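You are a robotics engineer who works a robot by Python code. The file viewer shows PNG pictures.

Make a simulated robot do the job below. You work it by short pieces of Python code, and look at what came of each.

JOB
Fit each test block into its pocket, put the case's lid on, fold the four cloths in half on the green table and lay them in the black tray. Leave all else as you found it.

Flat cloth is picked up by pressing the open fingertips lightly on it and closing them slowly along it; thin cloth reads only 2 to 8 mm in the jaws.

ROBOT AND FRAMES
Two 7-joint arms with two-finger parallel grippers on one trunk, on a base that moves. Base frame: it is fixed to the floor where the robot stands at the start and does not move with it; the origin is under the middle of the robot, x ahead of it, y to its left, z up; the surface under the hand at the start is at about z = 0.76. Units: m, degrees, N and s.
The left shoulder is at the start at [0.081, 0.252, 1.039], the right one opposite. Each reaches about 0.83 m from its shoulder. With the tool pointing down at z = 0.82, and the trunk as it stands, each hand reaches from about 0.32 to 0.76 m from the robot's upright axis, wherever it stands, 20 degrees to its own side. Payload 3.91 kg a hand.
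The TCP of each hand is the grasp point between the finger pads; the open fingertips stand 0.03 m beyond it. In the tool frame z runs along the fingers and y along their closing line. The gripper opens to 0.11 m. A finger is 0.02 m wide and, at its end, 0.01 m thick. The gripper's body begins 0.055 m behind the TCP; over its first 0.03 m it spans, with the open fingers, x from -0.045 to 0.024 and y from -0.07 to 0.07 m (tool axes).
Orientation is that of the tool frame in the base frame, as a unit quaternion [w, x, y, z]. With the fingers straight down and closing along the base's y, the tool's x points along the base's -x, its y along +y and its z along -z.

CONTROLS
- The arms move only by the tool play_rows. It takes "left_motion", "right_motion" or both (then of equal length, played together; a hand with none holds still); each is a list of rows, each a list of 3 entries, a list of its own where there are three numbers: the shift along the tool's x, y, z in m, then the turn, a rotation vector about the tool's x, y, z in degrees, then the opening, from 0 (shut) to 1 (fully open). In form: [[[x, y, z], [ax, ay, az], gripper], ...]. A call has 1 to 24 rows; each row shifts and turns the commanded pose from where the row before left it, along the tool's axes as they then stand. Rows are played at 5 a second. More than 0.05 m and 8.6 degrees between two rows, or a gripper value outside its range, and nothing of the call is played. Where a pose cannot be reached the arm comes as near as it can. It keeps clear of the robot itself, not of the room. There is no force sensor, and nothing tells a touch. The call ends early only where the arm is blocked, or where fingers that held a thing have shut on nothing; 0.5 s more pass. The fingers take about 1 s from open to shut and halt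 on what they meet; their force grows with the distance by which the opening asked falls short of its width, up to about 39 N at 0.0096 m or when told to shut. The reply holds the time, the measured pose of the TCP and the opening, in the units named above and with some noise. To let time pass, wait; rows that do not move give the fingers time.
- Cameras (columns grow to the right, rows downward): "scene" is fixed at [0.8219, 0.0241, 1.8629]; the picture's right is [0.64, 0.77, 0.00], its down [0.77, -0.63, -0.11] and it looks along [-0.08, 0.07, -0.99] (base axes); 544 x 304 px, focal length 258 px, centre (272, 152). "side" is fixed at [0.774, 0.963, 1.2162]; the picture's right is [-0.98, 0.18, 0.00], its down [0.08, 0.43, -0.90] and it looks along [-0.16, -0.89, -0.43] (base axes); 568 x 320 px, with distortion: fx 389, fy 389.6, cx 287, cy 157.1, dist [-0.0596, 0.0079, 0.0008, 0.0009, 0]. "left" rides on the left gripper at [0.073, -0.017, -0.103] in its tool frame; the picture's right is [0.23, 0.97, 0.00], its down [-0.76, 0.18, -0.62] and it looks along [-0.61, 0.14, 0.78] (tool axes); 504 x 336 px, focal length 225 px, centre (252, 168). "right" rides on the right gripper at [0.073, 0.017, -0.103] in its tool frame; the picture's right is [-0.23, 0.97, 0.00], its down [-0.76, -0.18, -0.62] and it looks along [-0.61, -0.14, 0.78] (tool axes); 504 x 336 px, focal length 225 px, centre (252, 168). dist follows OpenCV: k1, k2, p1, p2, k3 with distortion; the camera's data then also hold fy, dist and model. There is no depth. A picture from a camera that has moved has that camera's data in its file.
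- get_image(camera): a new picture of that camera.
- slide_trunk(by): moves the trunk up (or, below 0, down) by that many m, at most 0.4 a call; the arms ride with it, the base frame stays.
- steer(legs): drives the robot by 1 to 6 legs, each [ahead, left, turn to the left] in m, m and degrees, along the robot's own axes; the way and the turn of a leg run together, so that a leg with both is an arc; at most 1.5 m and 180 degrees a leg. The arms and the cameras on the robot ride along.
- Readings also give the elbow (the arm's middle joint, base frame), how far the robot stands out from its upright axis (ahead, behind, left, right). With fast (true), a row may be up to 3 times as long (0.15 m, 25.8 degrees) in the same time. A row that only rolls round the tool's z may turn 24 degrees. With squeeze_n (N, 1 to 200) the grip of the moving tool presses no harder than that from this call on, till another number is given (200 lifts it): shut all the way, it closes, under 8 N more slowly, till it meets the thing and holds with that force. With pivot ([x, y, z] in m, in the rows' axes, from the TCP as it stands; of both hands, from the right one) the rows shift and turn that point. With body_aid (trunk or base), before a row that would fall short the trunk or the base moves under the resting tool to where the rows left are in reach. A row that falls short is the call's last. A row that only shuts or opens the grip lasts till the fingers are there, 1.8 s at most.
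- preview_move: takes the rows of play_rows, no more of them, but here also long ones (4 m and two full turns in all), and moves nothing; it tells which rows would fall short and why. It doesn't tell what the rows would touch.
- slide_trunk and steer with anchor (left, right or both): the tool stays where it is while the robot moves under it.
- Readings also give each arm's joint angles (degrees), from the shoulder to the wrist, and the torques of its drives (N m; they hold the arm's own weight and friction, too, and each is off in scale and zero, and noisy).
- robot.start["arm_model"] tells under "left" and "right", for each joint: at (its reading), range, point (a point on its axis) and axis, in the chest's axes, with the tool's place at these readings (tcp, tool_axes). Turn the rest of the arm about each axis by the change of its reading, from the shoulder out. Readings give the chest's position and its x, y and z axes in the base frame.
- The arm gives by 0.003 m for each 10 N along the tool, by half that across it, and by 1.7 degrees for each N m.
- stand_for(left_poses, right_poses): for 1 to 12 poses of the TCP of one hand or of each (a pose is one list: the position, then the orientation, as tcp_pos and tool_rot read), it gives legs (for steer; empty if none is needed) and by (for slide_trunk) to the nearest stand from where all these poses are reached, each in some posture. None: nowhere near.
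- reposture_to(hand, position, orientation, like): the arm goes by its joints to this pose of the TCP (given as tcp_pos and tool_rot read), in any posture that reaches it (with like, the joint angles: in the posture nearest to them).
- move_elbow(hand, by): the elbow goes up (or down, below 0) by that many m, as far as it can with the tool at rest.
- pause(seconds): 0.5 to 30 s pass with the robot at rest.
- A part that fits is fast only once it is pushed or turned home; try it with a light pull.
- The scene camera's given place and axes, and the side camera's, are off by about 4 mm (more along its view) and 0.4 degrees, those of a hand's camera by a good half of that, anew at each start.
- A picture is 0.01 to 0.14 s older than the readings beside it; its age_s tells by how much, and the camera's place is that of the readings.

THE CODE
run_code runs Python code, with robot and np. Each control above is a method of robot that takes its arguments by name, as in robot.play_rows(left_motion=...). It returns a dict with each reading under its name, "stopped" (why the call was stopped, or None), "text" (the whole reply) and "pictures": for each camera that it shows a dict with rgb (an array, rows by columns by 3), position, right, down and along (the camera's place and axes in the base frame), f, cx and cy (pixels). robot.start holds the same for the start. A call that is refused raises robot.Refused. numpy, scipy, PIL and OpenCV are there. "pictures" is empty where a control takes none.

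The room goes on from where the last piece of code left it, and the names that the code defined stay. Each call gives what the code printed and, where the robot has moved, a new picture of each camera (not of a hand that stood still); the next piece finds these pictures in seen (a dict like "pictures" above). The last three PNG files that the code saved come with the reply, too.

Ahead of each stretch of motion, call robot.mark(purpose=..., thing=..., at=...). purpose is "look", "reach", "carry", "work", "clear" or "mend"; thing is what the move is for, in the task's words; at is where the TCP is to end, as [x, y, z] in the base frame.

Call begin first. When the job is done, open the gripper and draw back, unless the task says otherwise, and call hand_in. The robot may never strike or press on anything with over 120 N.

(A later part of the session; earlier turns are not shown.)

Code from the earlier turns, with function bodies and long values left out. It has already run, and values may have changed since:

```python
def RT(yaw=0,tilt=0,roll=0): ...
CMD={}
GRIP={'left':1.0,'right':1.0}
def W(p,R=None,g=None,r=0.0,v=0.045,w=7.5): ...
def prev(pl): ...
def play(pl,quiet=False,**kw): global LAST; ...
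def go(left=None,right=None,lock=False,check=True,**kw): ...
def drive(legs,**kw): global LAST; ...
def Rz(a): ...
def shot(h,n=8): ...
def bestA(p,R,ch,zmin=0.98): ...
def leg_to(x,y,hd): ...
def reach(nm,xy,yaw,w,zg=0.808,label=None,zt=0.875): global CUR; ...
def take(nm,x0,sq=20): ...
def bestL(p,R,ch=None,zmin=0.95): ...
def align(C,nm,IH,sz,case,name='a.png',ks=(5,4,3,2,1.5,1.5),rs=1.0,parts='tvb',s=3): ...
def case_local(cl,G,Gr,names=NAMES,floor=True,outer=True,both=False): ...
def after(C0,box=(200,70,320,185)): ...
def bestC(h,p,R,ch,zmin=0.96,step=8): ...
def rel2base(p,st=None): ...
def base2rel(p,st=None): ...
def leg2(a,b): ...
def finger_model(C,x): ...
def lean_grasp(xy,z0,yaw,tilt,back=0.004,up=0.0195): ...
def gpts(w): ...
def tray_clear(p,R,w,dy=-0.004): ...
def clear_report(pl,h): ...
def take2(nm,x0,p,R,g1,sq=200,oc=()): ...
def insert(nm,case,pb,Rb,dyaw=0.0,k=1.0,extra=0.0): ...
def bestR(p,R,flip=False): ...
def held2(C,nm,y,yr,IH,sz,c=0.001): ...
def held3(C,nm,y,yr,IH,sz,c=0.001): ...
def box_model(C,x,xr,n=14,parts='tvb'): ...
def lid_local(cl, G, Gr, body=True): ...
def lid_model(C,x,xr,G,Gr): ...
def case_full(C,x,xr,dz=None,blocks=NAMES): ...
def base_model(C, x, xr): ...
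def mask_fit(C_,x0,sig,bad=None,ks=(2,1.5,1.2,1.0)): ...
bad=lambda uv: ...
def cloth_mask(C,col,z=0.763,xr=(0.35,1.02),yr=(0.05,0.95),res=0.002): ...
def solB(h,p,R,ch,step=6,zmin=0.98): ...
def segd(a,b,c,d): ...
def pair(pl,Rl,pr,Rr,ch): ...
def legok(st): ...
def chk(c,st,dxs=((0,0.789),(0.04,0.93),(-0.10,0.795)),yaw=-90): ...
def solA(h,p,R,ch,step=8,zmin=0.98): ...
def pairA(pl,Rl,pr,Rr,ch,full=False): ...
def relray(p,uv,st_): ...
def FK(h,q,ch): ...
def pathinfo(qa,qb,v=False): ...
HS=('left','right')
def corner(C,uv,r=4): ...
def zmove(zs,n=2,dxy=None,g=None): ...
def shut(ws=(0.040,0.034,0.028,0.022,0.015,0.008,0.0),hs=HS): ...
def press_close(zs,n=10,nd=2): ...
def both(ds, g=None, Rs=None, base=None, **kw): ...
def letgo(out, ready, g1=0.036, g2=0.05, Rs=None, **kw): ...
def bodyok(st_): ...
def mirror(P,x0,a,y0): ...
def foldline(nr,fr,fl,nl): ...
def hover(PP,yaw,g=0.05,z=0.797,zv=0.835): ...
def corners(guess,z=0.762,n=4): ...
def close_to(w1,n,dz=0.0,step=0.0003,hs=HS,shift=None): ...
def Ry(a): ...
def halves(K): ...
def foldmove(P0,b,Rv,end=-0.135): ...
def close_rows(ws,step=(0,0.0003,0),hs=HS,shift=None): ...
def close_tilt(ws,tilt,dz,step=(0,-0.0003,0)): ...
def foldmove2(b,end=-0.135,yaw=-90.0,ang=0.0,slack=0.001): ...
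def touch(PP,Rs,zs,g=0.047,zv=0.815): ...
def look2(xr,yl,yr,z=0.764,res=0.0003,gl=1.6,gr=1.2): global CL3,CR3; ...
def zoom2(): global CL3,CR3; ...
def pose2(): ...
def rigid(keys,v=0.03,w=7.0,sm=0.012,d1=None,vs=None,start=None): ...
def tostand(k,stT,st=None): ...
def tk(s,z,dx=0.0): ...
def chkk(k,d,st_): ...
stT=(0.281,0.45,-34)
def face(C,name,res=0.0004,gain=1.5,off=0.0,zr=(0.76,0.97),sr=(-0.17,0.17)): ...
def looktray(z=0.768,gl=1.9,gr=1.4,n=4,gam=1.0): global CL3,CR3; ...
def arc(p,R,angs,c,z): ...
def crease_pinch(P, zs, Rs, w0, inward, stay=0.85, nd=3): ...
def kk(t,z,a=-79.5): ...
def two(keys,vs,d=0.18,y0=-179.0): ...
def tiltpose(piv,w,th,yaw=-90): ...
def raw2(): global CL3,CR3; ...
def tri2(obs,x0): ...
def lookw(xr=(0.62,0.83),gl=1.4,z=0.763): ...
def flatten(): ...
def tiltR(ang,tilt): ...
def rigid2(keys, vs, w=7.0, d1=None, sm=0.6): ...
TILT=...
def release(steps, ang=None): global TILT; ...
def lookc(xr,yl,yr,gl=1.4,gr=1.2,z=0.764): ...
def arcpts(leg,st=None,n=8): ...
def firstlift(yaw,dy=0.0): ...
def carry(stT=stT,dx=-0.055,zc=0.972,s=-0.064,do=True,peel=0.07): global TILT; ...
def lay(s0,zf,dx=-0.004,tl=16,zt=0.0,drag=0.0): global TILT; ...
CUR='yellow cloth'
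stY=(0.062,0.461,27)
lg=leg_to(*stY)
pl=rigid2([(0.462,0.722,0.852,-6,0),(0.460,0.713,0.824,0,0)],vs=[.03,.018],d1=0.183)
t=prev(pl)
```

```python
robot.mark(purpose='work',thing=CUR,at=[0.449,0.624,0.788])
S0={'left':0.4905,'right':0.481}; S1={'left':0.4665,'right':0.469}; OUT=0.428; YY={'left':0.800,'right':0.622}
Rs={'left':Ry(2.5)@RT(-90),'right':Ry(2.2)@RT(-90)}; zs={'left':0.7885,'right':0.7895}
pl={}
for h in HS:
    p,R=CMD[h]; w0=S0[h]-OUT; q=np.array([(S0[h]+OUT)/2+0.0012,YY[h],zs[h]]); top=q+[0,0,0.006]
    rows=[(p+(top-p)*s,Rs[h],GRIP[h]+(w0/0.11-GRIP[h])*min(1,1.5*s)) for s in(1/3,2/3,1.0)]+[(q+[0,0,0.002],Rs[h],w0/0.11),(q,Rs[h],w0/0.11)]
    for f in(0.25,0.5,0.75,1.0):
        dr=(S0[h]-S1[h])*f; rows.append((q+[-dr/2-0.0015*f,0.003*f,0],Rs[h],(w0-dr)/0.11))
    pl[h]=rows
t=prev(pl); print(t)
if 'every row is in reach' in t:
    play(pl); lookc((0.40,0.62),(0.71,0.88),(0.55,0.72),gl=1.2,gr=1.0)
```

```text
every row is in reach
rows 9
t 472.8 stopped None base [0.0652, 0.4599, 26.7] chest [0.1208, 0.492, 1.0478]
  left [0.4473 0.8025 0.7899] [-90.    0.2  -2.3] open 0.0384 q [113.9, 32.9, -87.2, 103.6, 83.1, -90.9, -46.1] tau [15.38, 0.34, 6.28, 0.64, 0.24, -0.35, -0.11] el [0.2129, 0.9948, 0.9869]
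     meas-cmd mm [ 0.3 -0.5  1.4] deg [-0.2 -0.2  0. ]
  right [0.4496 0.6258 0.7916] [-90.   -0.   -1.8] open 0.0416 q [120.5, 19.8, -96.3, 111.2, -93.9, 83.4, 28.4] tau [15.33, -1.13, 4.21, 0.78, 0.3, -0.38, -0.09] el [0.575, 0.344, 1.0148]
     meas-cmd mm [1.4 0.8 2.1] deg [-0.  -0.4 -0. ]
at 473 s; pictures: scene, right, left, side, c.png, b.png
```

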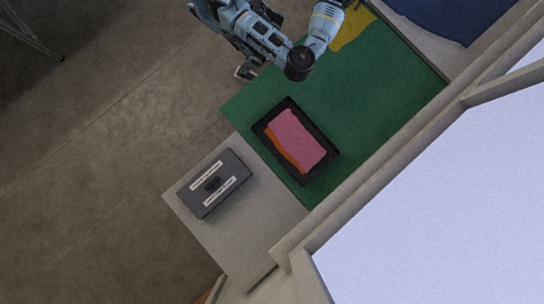

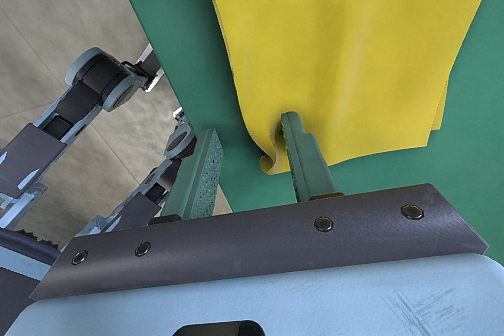

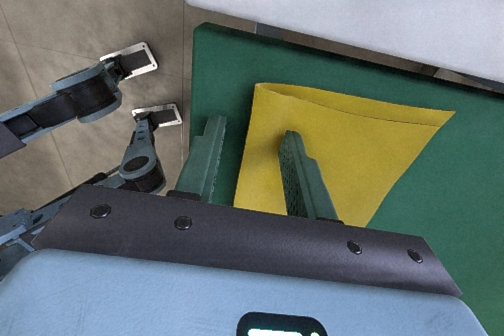

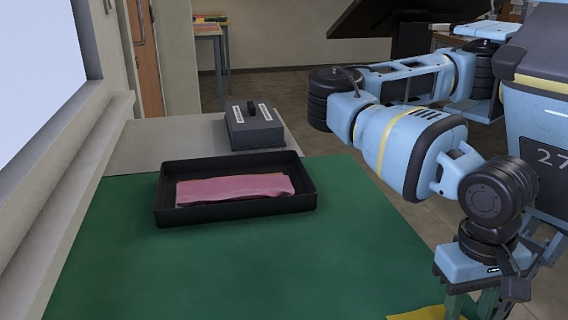

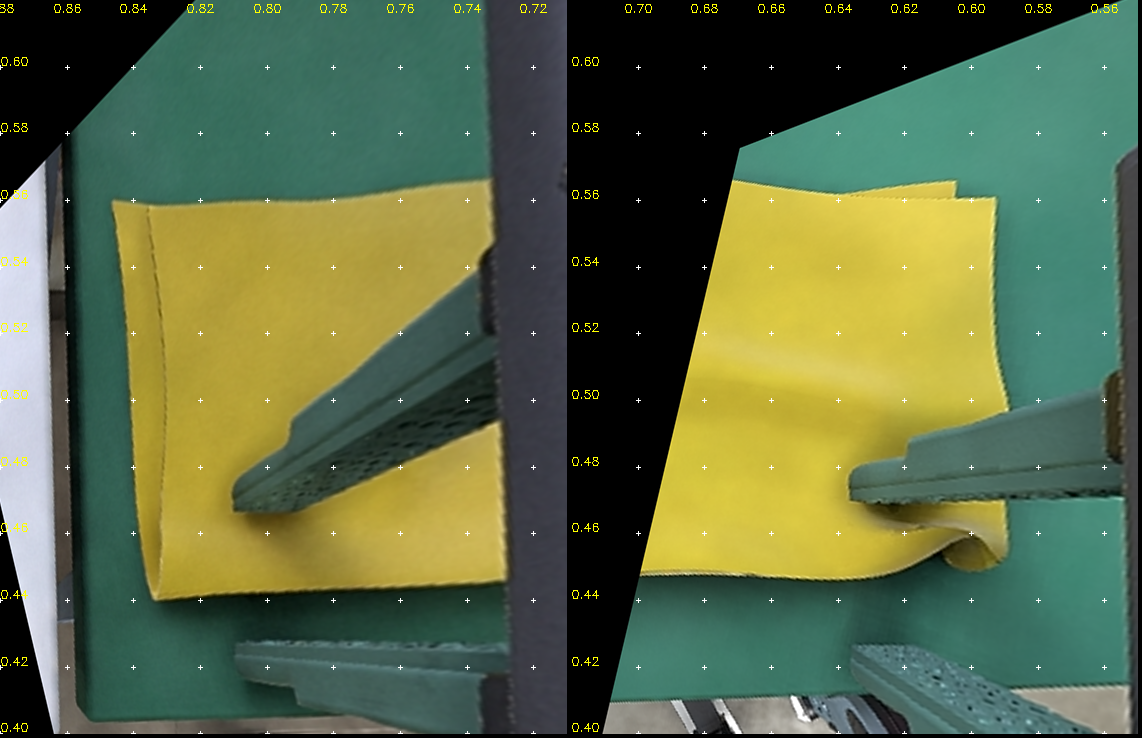

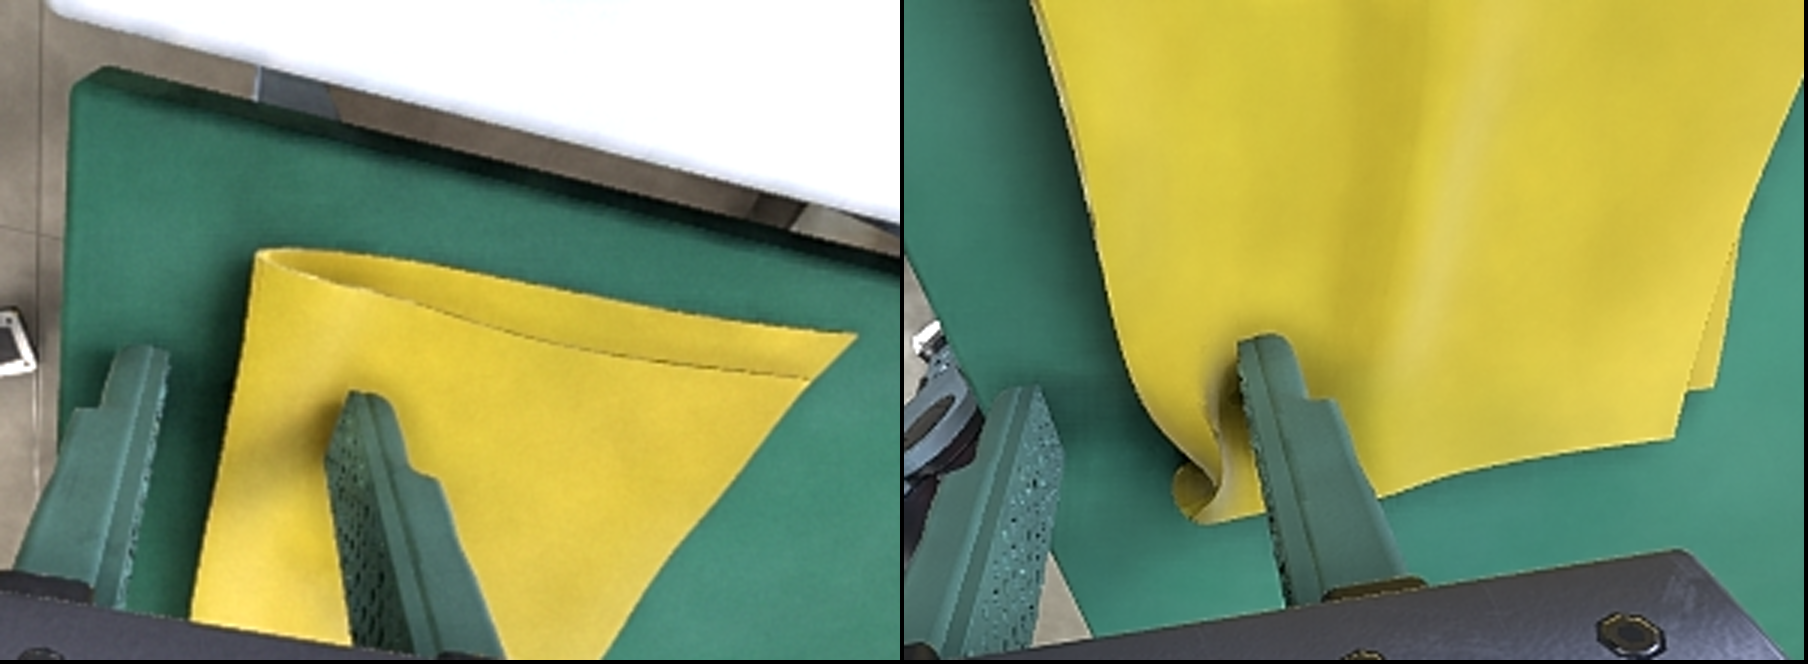

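```python
robot.mark(purpose='reach',thing=CUR,at=[0.449,0.629,0.812])
wp={}
for h,x,y in(('left',0.4445,0.806),('right',0.4495,0.629)):
    p,R=CMD[h]
    wp[h]=[W(p+[0.001,0,0.020],R,GRIP[h],r=0.006,v=0.012),W([x,y,0.813],RT(-88.5),0.029/0.11,v=0.008)]
go(left=wp['left'],right=wp['right'],lock=True)
lookc((0.40,0.62),(0.71,0.88),(0.55,0.72),gl=1.2,gr=1.0)
```

```text
rows 4
t 474.1 stopped None base [0.0652, 0.46, 26.7] chest [0.1209, 0.4923, 1.0478]
  left [0.4445 0.8055 0.8141] [-88.5   0.    0.2] open 0.029 q [115.5, 34.7, -85.4, 106.7, 83.4, -91.8, -43.6] tau [17.39, 0.48, 7.74, 0.39, 0.12, -0.14, -0.08] el [0.2061, 1.0011, 0.9968]
     meas-cmd mm [ 0.  -0.5  1.1] deg [ 0.  -0.2 -0. ]
  right [0.4501 0.63   0.8132] [-88.2   0.2  -0. ] open 0.0286 q [122.9, 18.9, -95.0, 111.5, -92.6, 85.6, 27.7] tau [17.86, -0.86, 4.85, -0.05, -0.05, 0.01, -0.03] el [0.5738, 0.349, 1.0291]
     meas-cmd mm [0.6 1.  0.2] deg [-0.2 -0.   0.3]
at 474 s; pictures: scene, right, left, side, c.png, b.png
```

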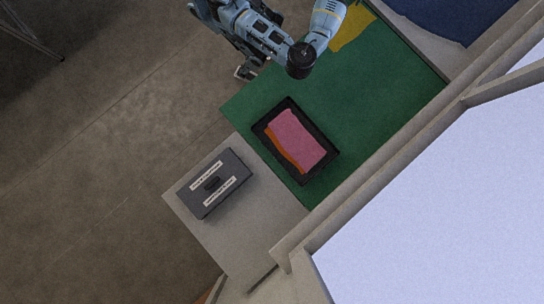

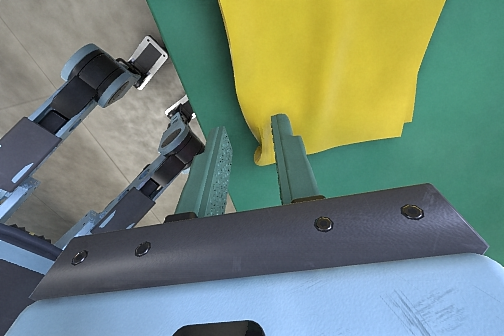

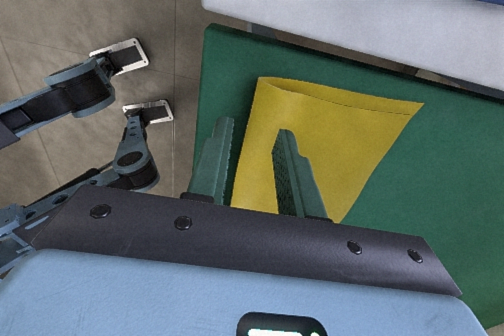

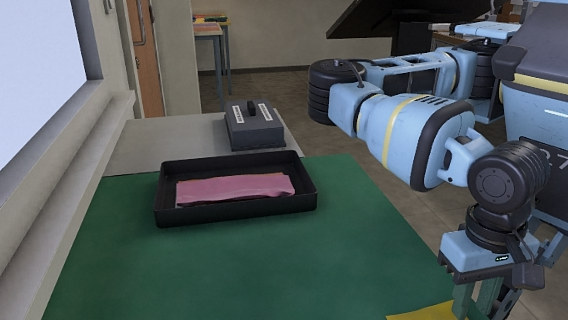

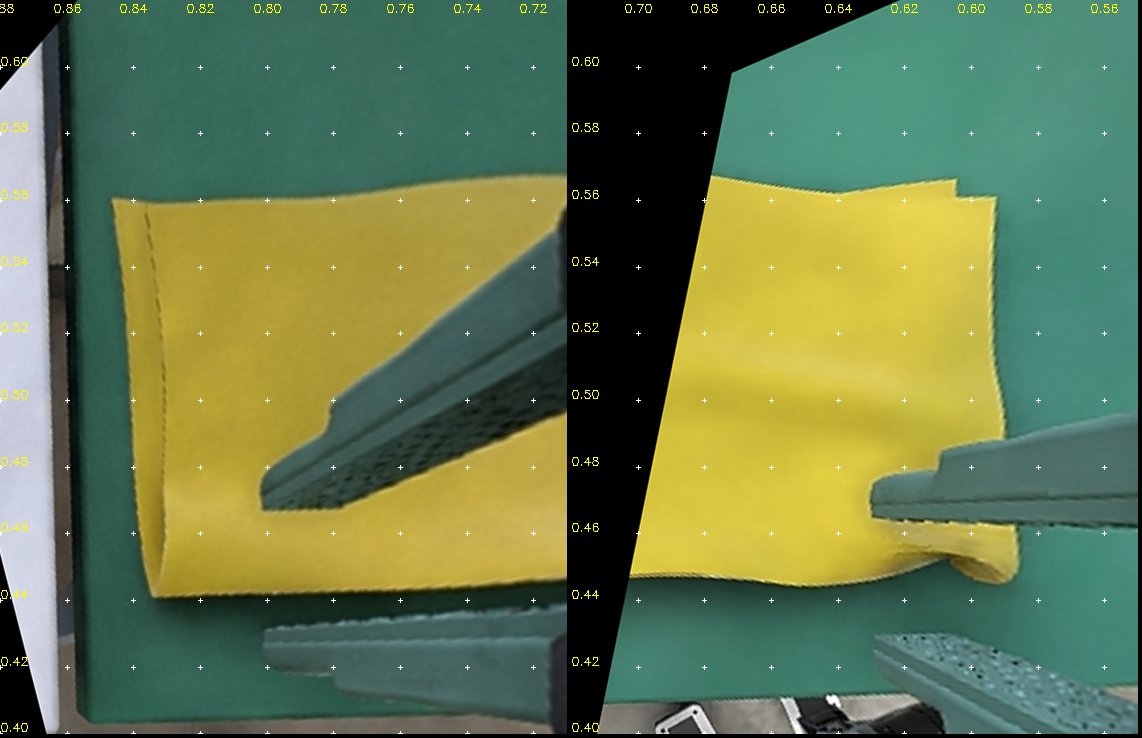

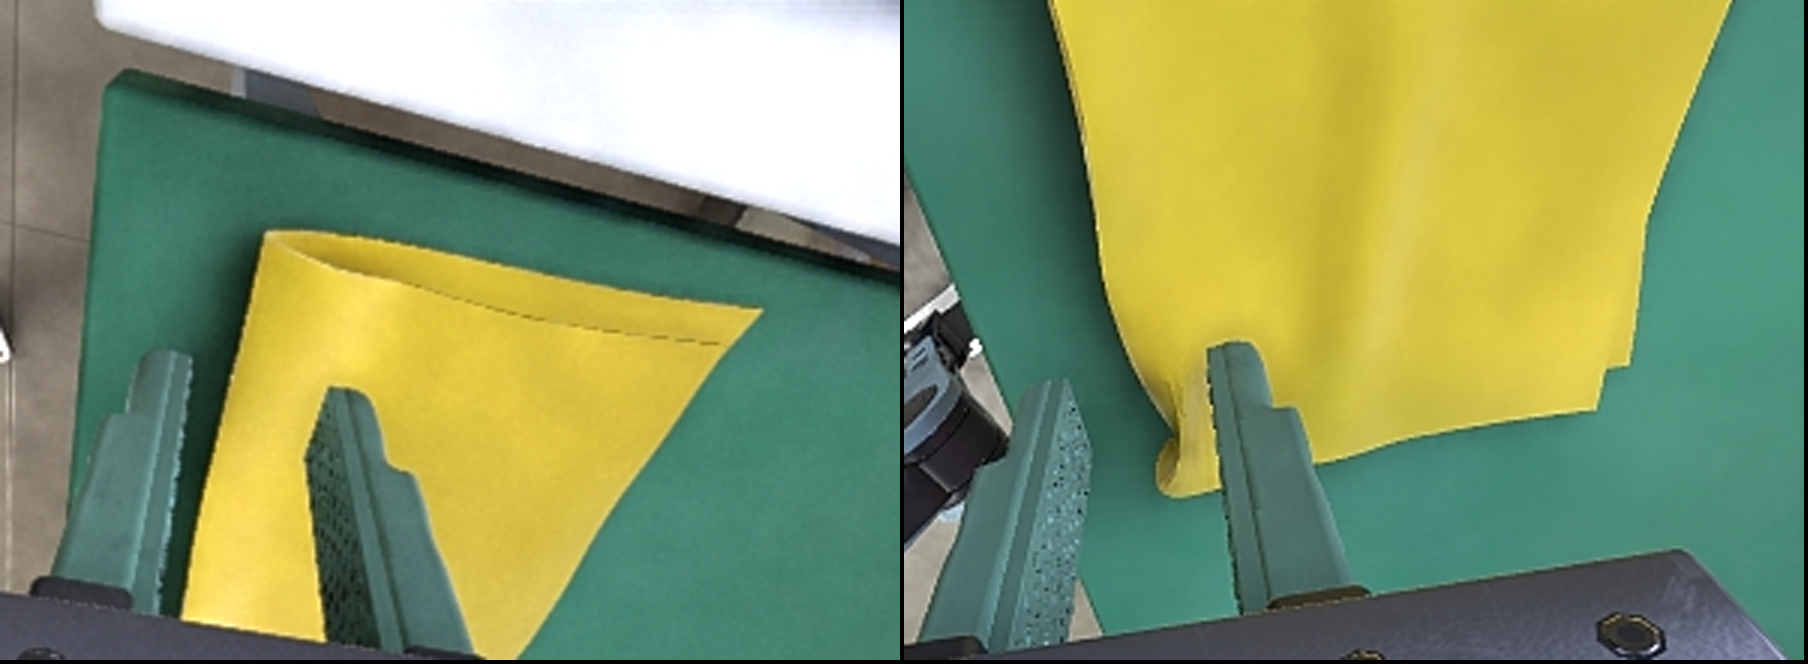

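```python
robot.pause(seconds=1.0)
robot.mark(purpose='reach',thing=CUR,at=[0.463,0.629,0.788])
Rs={'left':Ry(-0.3)@RT(-88.5),'right':Ry(-0.7)@RT(-88.5)}
r=crease_pinch({'left':(0.4440,0.806),'right':(0.4500,0.629)},{'left':0.787,'right':0.788},Rs,{'left':0.030,'right':0.030},(0.9997,0.026),stay=1.0,nd=3)
lookc((0.40,0.62),(0.71,0.88),(0.55,0.72),gl=1.2,gr=1.0)
```

```text
rows 10
t 477.3 stopped None base [0.0652, 0.46, 26.7] chest [0.1199, 0.4921, 1.0479]
  left [0.4582 0.8057 0.7891] [-88.5   0.1   0.2] open 0.002 q [113.1, 32.8, -86.3, 102.7, 80.7, -89.7, -45.6] tau [17.38, 0.0, 7.35, 0.06, -0.42, 0.19, -0.15] el [0.2131, 0.9942, 0.9841]
     meas-cmd mm [-0.2 -0.7  2.1] deg [-0.1  0.1 -0. ]
  right [0.4633 0.6304 0.793 ] [-88.2  -0.4   1.1] open 0.002 q [121.0, 19.6, -96.6, 110.1, -96.1, 83.9, 25.9] tau [14.05, 1.2, 2.76, -0.07, -0.07, 0.15, -0.13] el [0.5749, 0.3449, 1.0182]
     meas-cmd mm [-1.1  1.   5. ] deg [ 0.4 -0.3  0.3]
at 477 s; pictures: scene, right, left, side, c.png, b.png
```

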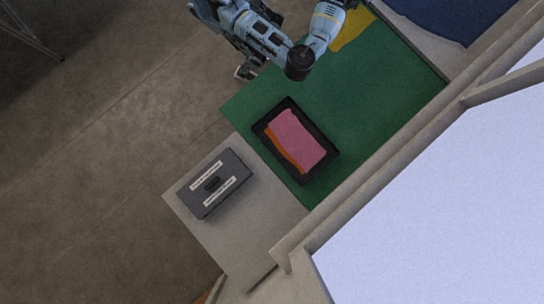

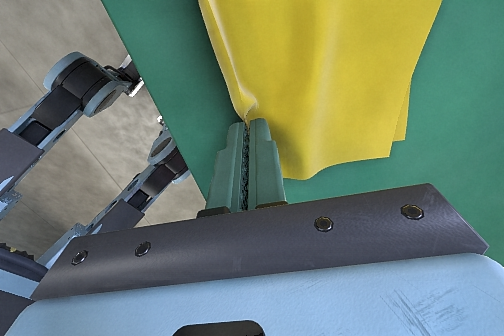

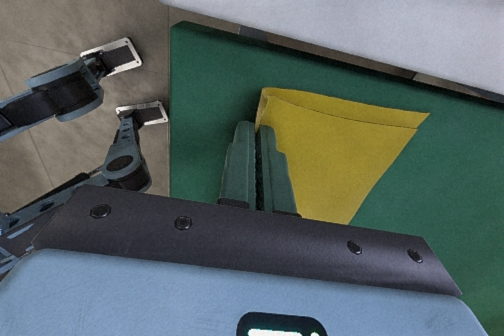

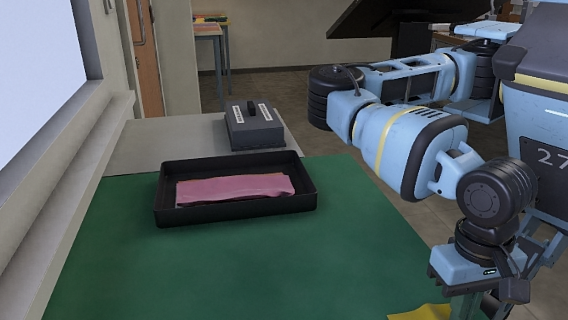

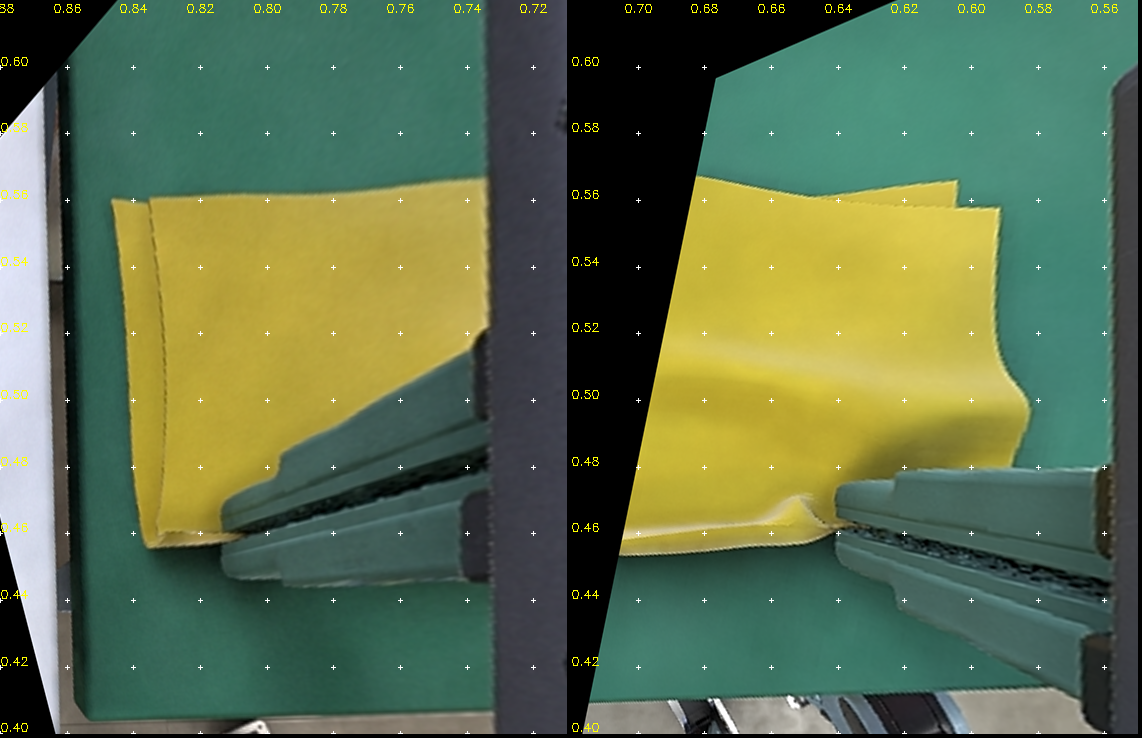

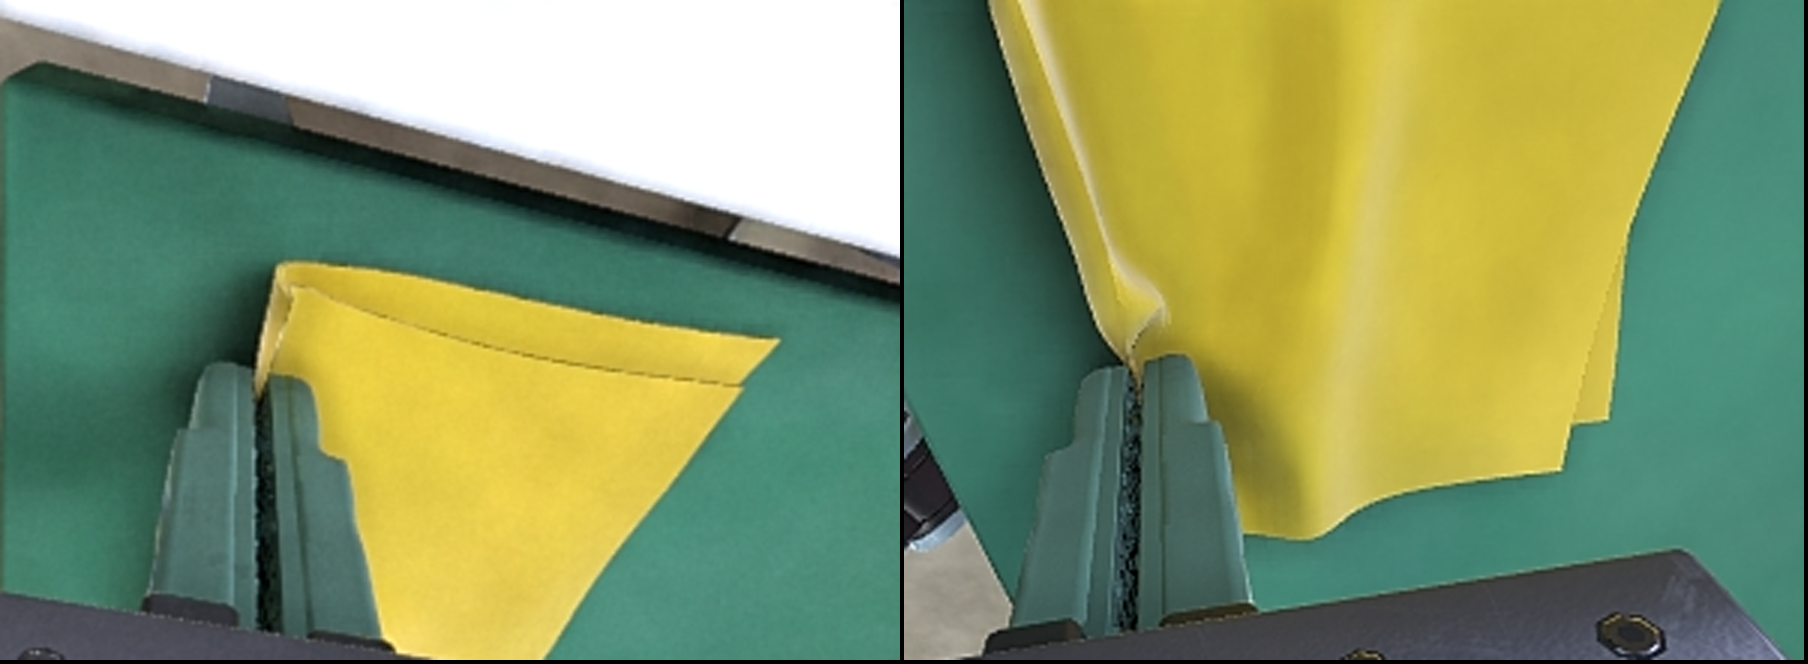

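```python
if carry(s=-0.056,dx=-0.04,zc=0.974):
    lg=leg_to(*stT); print(lg,[(legok(s),bool(bodyok(s))) for s in arcpts(lg,n=4)])
    drive([lg]); raw2(); D=shot('side',8); face(D,'a.png',gain=1.8,zr=(0.78,0.96)); print(pose2())
```

```text
[0.461 0.718 0.788 1.941] 0.17710166571774535 [  0.548   0.688   0.974 -28.3  ] (25, 23, np.float64(0.175))
every row is in reach 15
rows 15
t 481.3 stopped None base [0.0652, 0.46, 26.7] chest [0.1211, 0.4923, 1.0467]
  left [0.5906 0.7653 0.9748] [-118.5    0.1   -0.1] open 0.002 q [131.8, 6.3, -78.7, 60.2, 91.0, -104.5, -90.4] tau [20.46, 0.7, 6.06, 0.33, 0.0, -0.07, -0.1] el [0.3149, 0.8791, 1.0882]
     meas-cmd mm [ 0.7 -0.   0.8] deg [-0.1  0.1  0.3]
  right [0.5063 0.6105 0.9739] [-118.8   -0.     0.2] open 0.0022 q [138.8, 24.5, -85.6, 104.0, -74.3, 96.9, 46.4] tau [17.34, 0.74, 4.73, -1.88, -0.1, -0.12, -0.11] el [0.5699, 0.3119, 1.119]
     meas-cmd mm [-0.1  0.2 -0.1] deg [-0.  -0.2 -0. ]
[0.22644080139420486, 0.00394011437298044, -60.7] [(True, True), (True, True), (True, True), (True, True), (True, True)]
t 484.6 stopped None base [0.2771, 0.4507, -34.2] chest [0.3325, 0.417, 1.0465]
  left [0.8001 0.1405 0.9754] [-179.7    0.1    0.1] open 0.002 q [131.8, 6.3, -78.6, 60.3, 91.0, -104.5, -90.8] tau [20.47, 0.87, 5.9, 0.24, -0.04, 0.06, -0.07] el [0.765, 0.4369, 1.0879]
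     meas-cmd mm [0. 0. 0.] deg [0. 0. 0.]
  right [0.6241 0.1385 0.974 ] [-179.5   -0.1    0.2] open 0.0022 q [138.8, 24.4, -85.6, 103.8, -74.3, 96.9, 46.3] tau [18.61, -0.55, 4.32, -1.99, -0.08, 0.01, -0.02] el [0.395, -0.0631, 1.1189]
     meas-cmd mm [0. 0. 0.] deg [0. 0. 0.]
(array([  0.7121,   0.1395,   0.9747, -89.3489]), np.float64(0.17601136326953445))
at 486 s; pictures: scene, right, left, side, b.png, a.png
```

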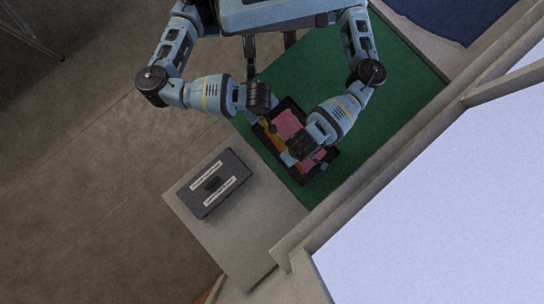

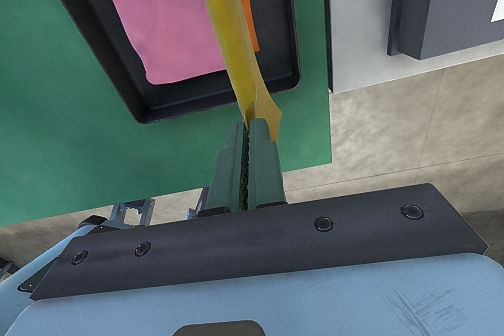

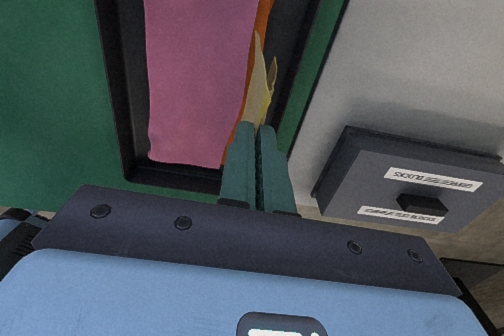

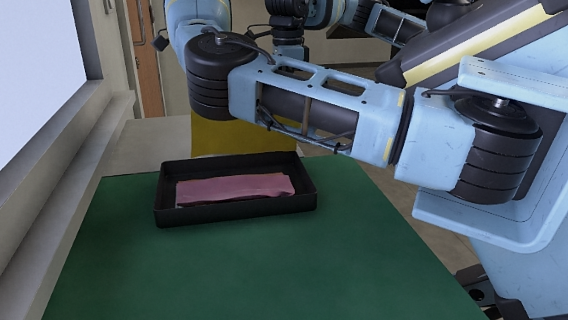

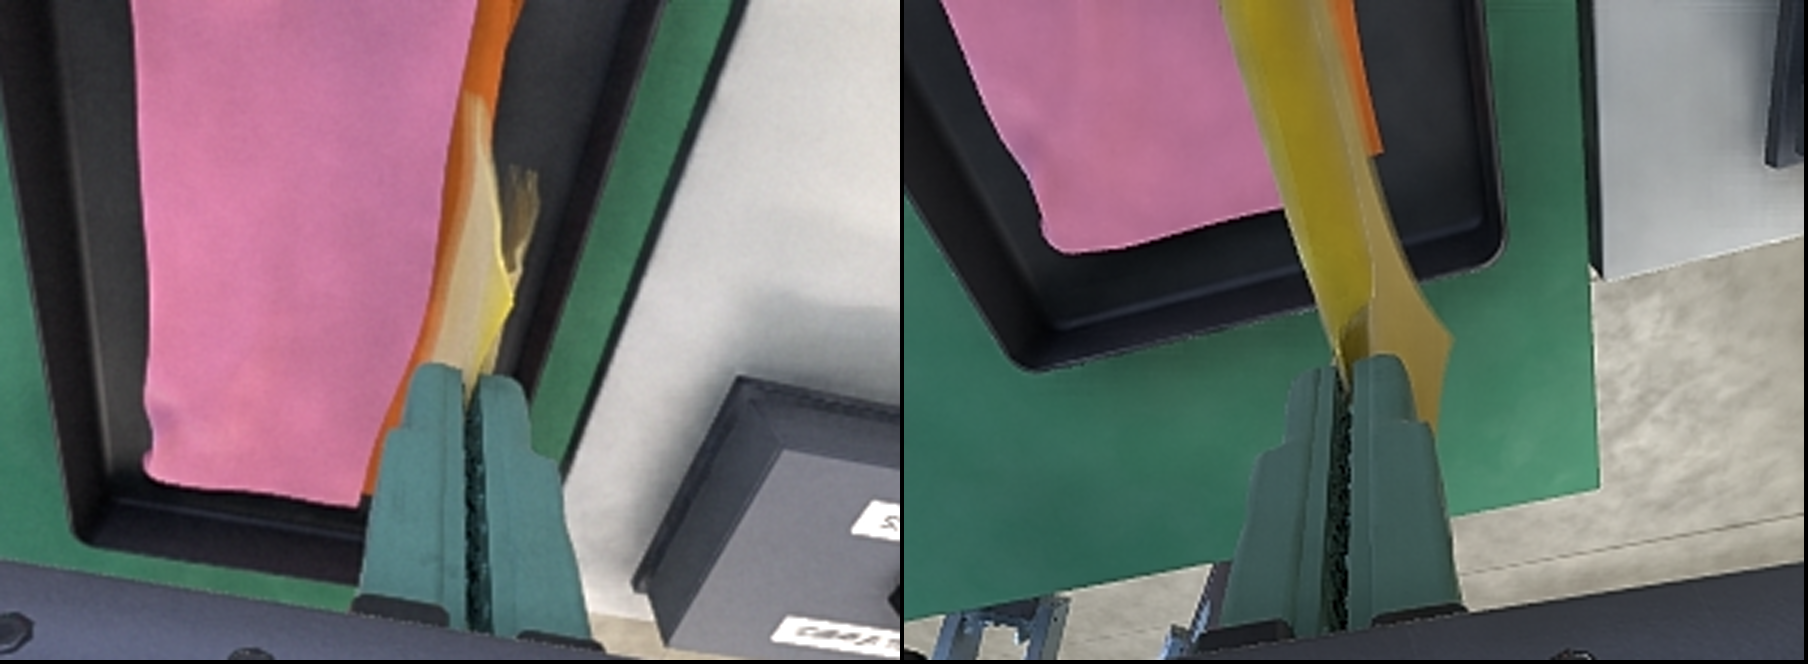

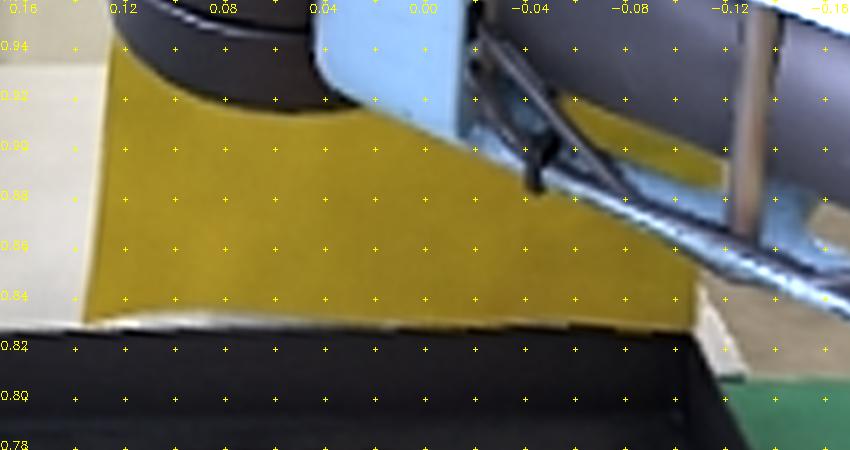

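```python
lay(-0.066,0.823,dx=-0.004,zt=0.009,drag=0.007)
looktray(n=4,gl=1.5,gr=1.1,z=0.776); raw2()
```

```text
every row is in reach [[0.628, 0.138, 0.972], [0.638, 0.137, 0.967], [0.651, 0.136, 0.961], [0.661, 0.135, 0.953], [0.664, 0.133, 0.943], [0.664, 0.132, 0.932], [0.664, 0.139, 0.922], [0.664, 0.15, 0.912], [0.664, 0.161, 0.902], [0.663, 0.174, 0.893], [0.663, 0.19, 0.884], [0.663, 0.205, 0.874], [0.663, 0.219, 0.864], [0.662, 0.233, 0.853], [0.662, 0.247, 0.842], [0.662, 0.258, 0.831], [0.662, 0.265, 0.824], [0.662, 0.267, 0.822]]
rows 18
t 490.0 stopped None base [0.2773, 0.4506, -34.2] chest [0.3325, 0.4166, 1.0475]
  left [0.8381 0.2691 0.8215] [-179.5   -0.    16. ] open 0.002 q [110.8, 40.8, -78.0, 99.9, 80.2, -79.1, -87.6] tau [18.09, 0.25, 8.14, 0.67, 0.0, 0.2, -0.07] el [0.817, 0.629, 0.982]
     meas-cmd mm [ 0.4 -0.6 -0.3] deg [ 0.   0.  -0.2]
  right [0.6618 0.2661 0.8216] [-179.1   -0.3   15.9] open 0.0022 q [129.8, -3.9, -101.0, 96.4, -92.3, 92.3, 64.9] tau [16.84, 0.79, 4.53, -1.11, -0.15, 0.16, -0.07] el [0.506, 0.058, 1.066]
     meas-cmd mm [-0.  -0.6 -0.2] deg [ 0.1 -0.3  0.1]
at 490 s; pictures: scene, right, left, side, c.png, b.png
```

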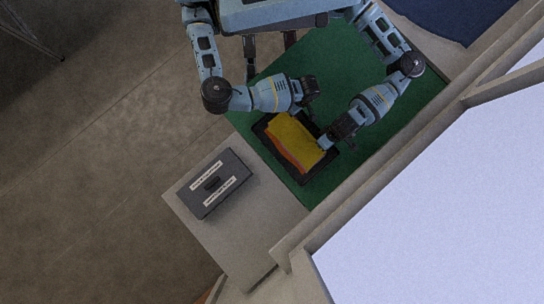

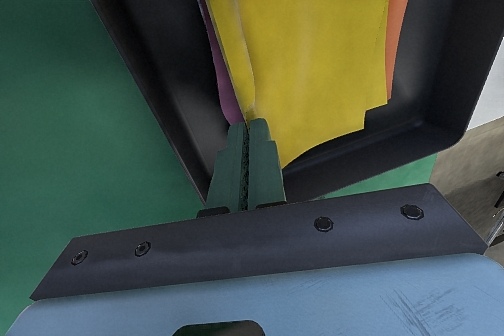

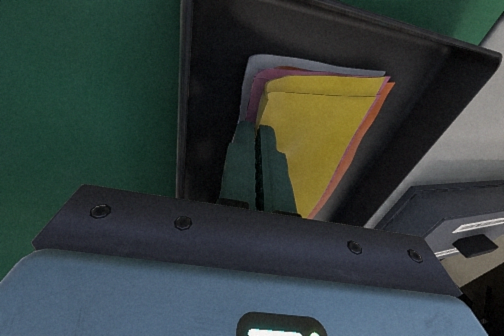

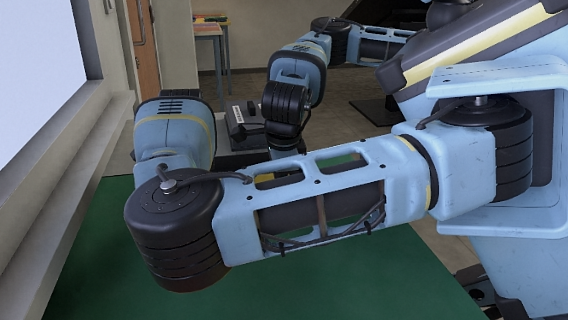

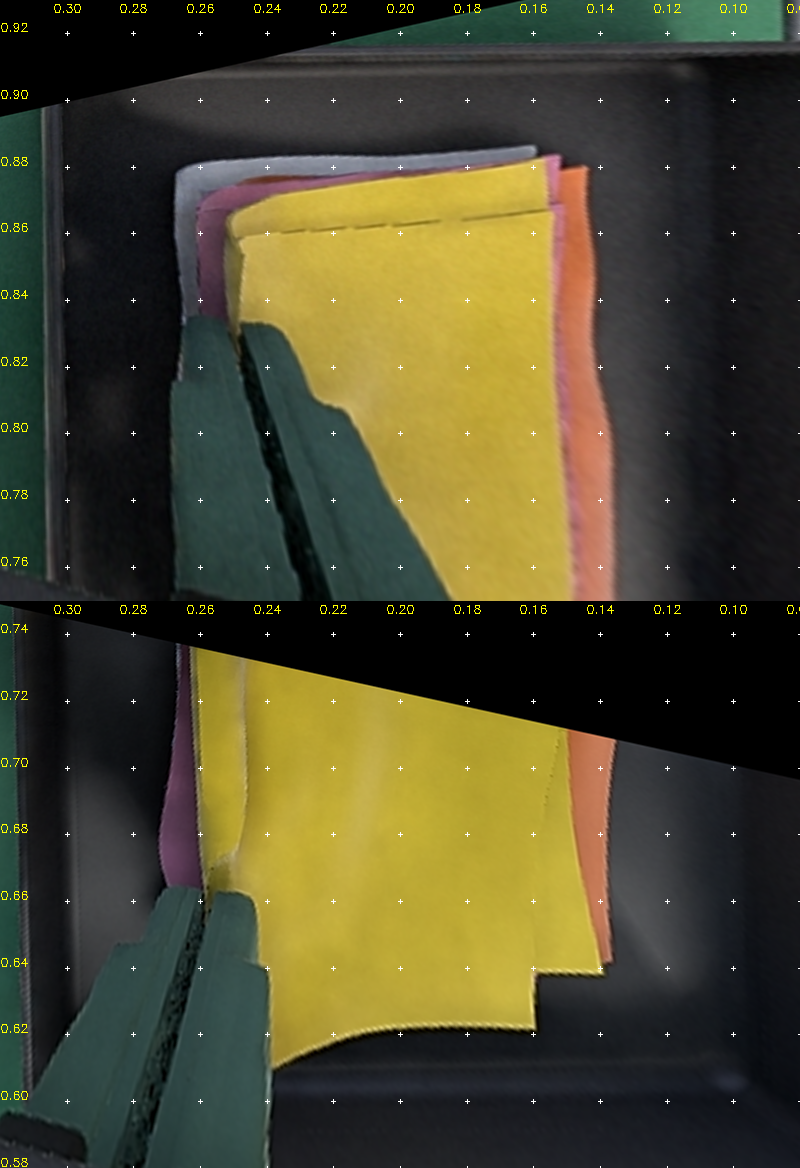

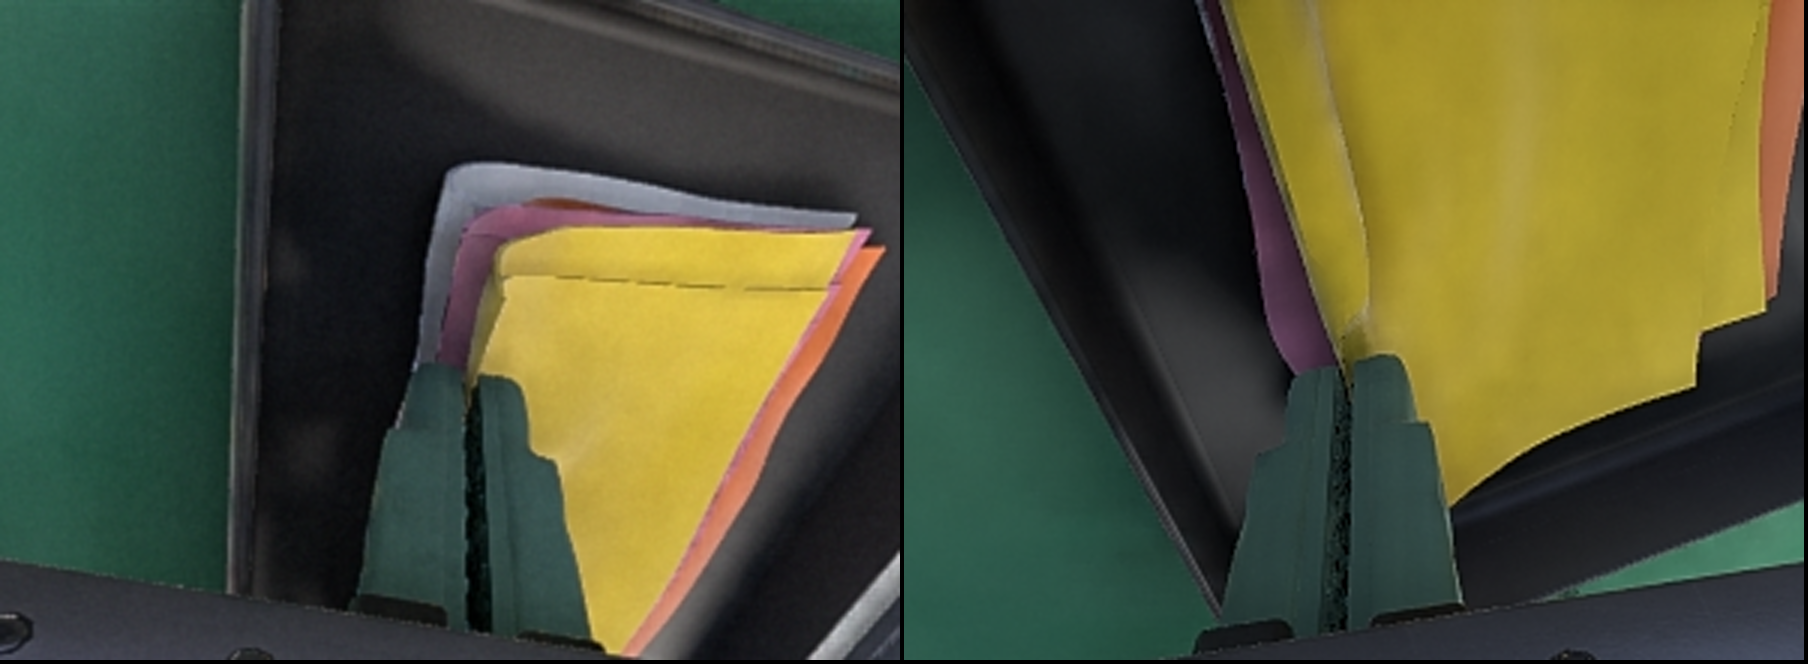

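```python
robot.mark(purpose='clear',thing=CUR,at=[0.662,0.262,0.86])
release([(0.001,-0.001,0.013,15),(0.003,-0.002,0.015,13),(0.008,0.0,0.015,11),(0.013,0.004,0.015,9),(0.016,0.013,0.015,7),(0.015,0.026,0.017,4),(0.008,0.040,0.020,0)])
looktray(n=6,gl=1.5,gr=1.1,z=0.774); raw2()
```

```text
rows 7
t 492.0 stopped None base [0.2773, 0.4507, -34.2] chest [0.3326, 0.4168, 1.0472]
  left [0.8383 0.269  0.8632] [-179.5   -0.2    0.1] open 0.0212 q [120.0, 32.2, -81.6, 90.6, 86.7, -96.3, -87.4] tau [19.0, -0.27, 7.99, 0.93, -0.09, 0.07, -0.01] el [0.8187, 0.5752, 1.021]
     meas-cmd mm [ 0.6 -0.5  0.2] deg [-0.1 -0.2 -0.2]
  right [0.6618 0.2658 0.863 ] [-179.2   -0.    -0.2] open 0.0212 q [128.3, 4.7, -91.7, 98.9, -85.6, 87.7, 59.0] tau [18.69, 0.68, 5.18, -1.06, -0.04, 0.07, -0.07] el [0.4822, 0.014, 1.0609]
     meas-cmd mm [-0.  -0.6  0. ] deg [0.2 0.  0. ]
at 492 s; pictures: scene, right, left, side, c.png, b.png
```

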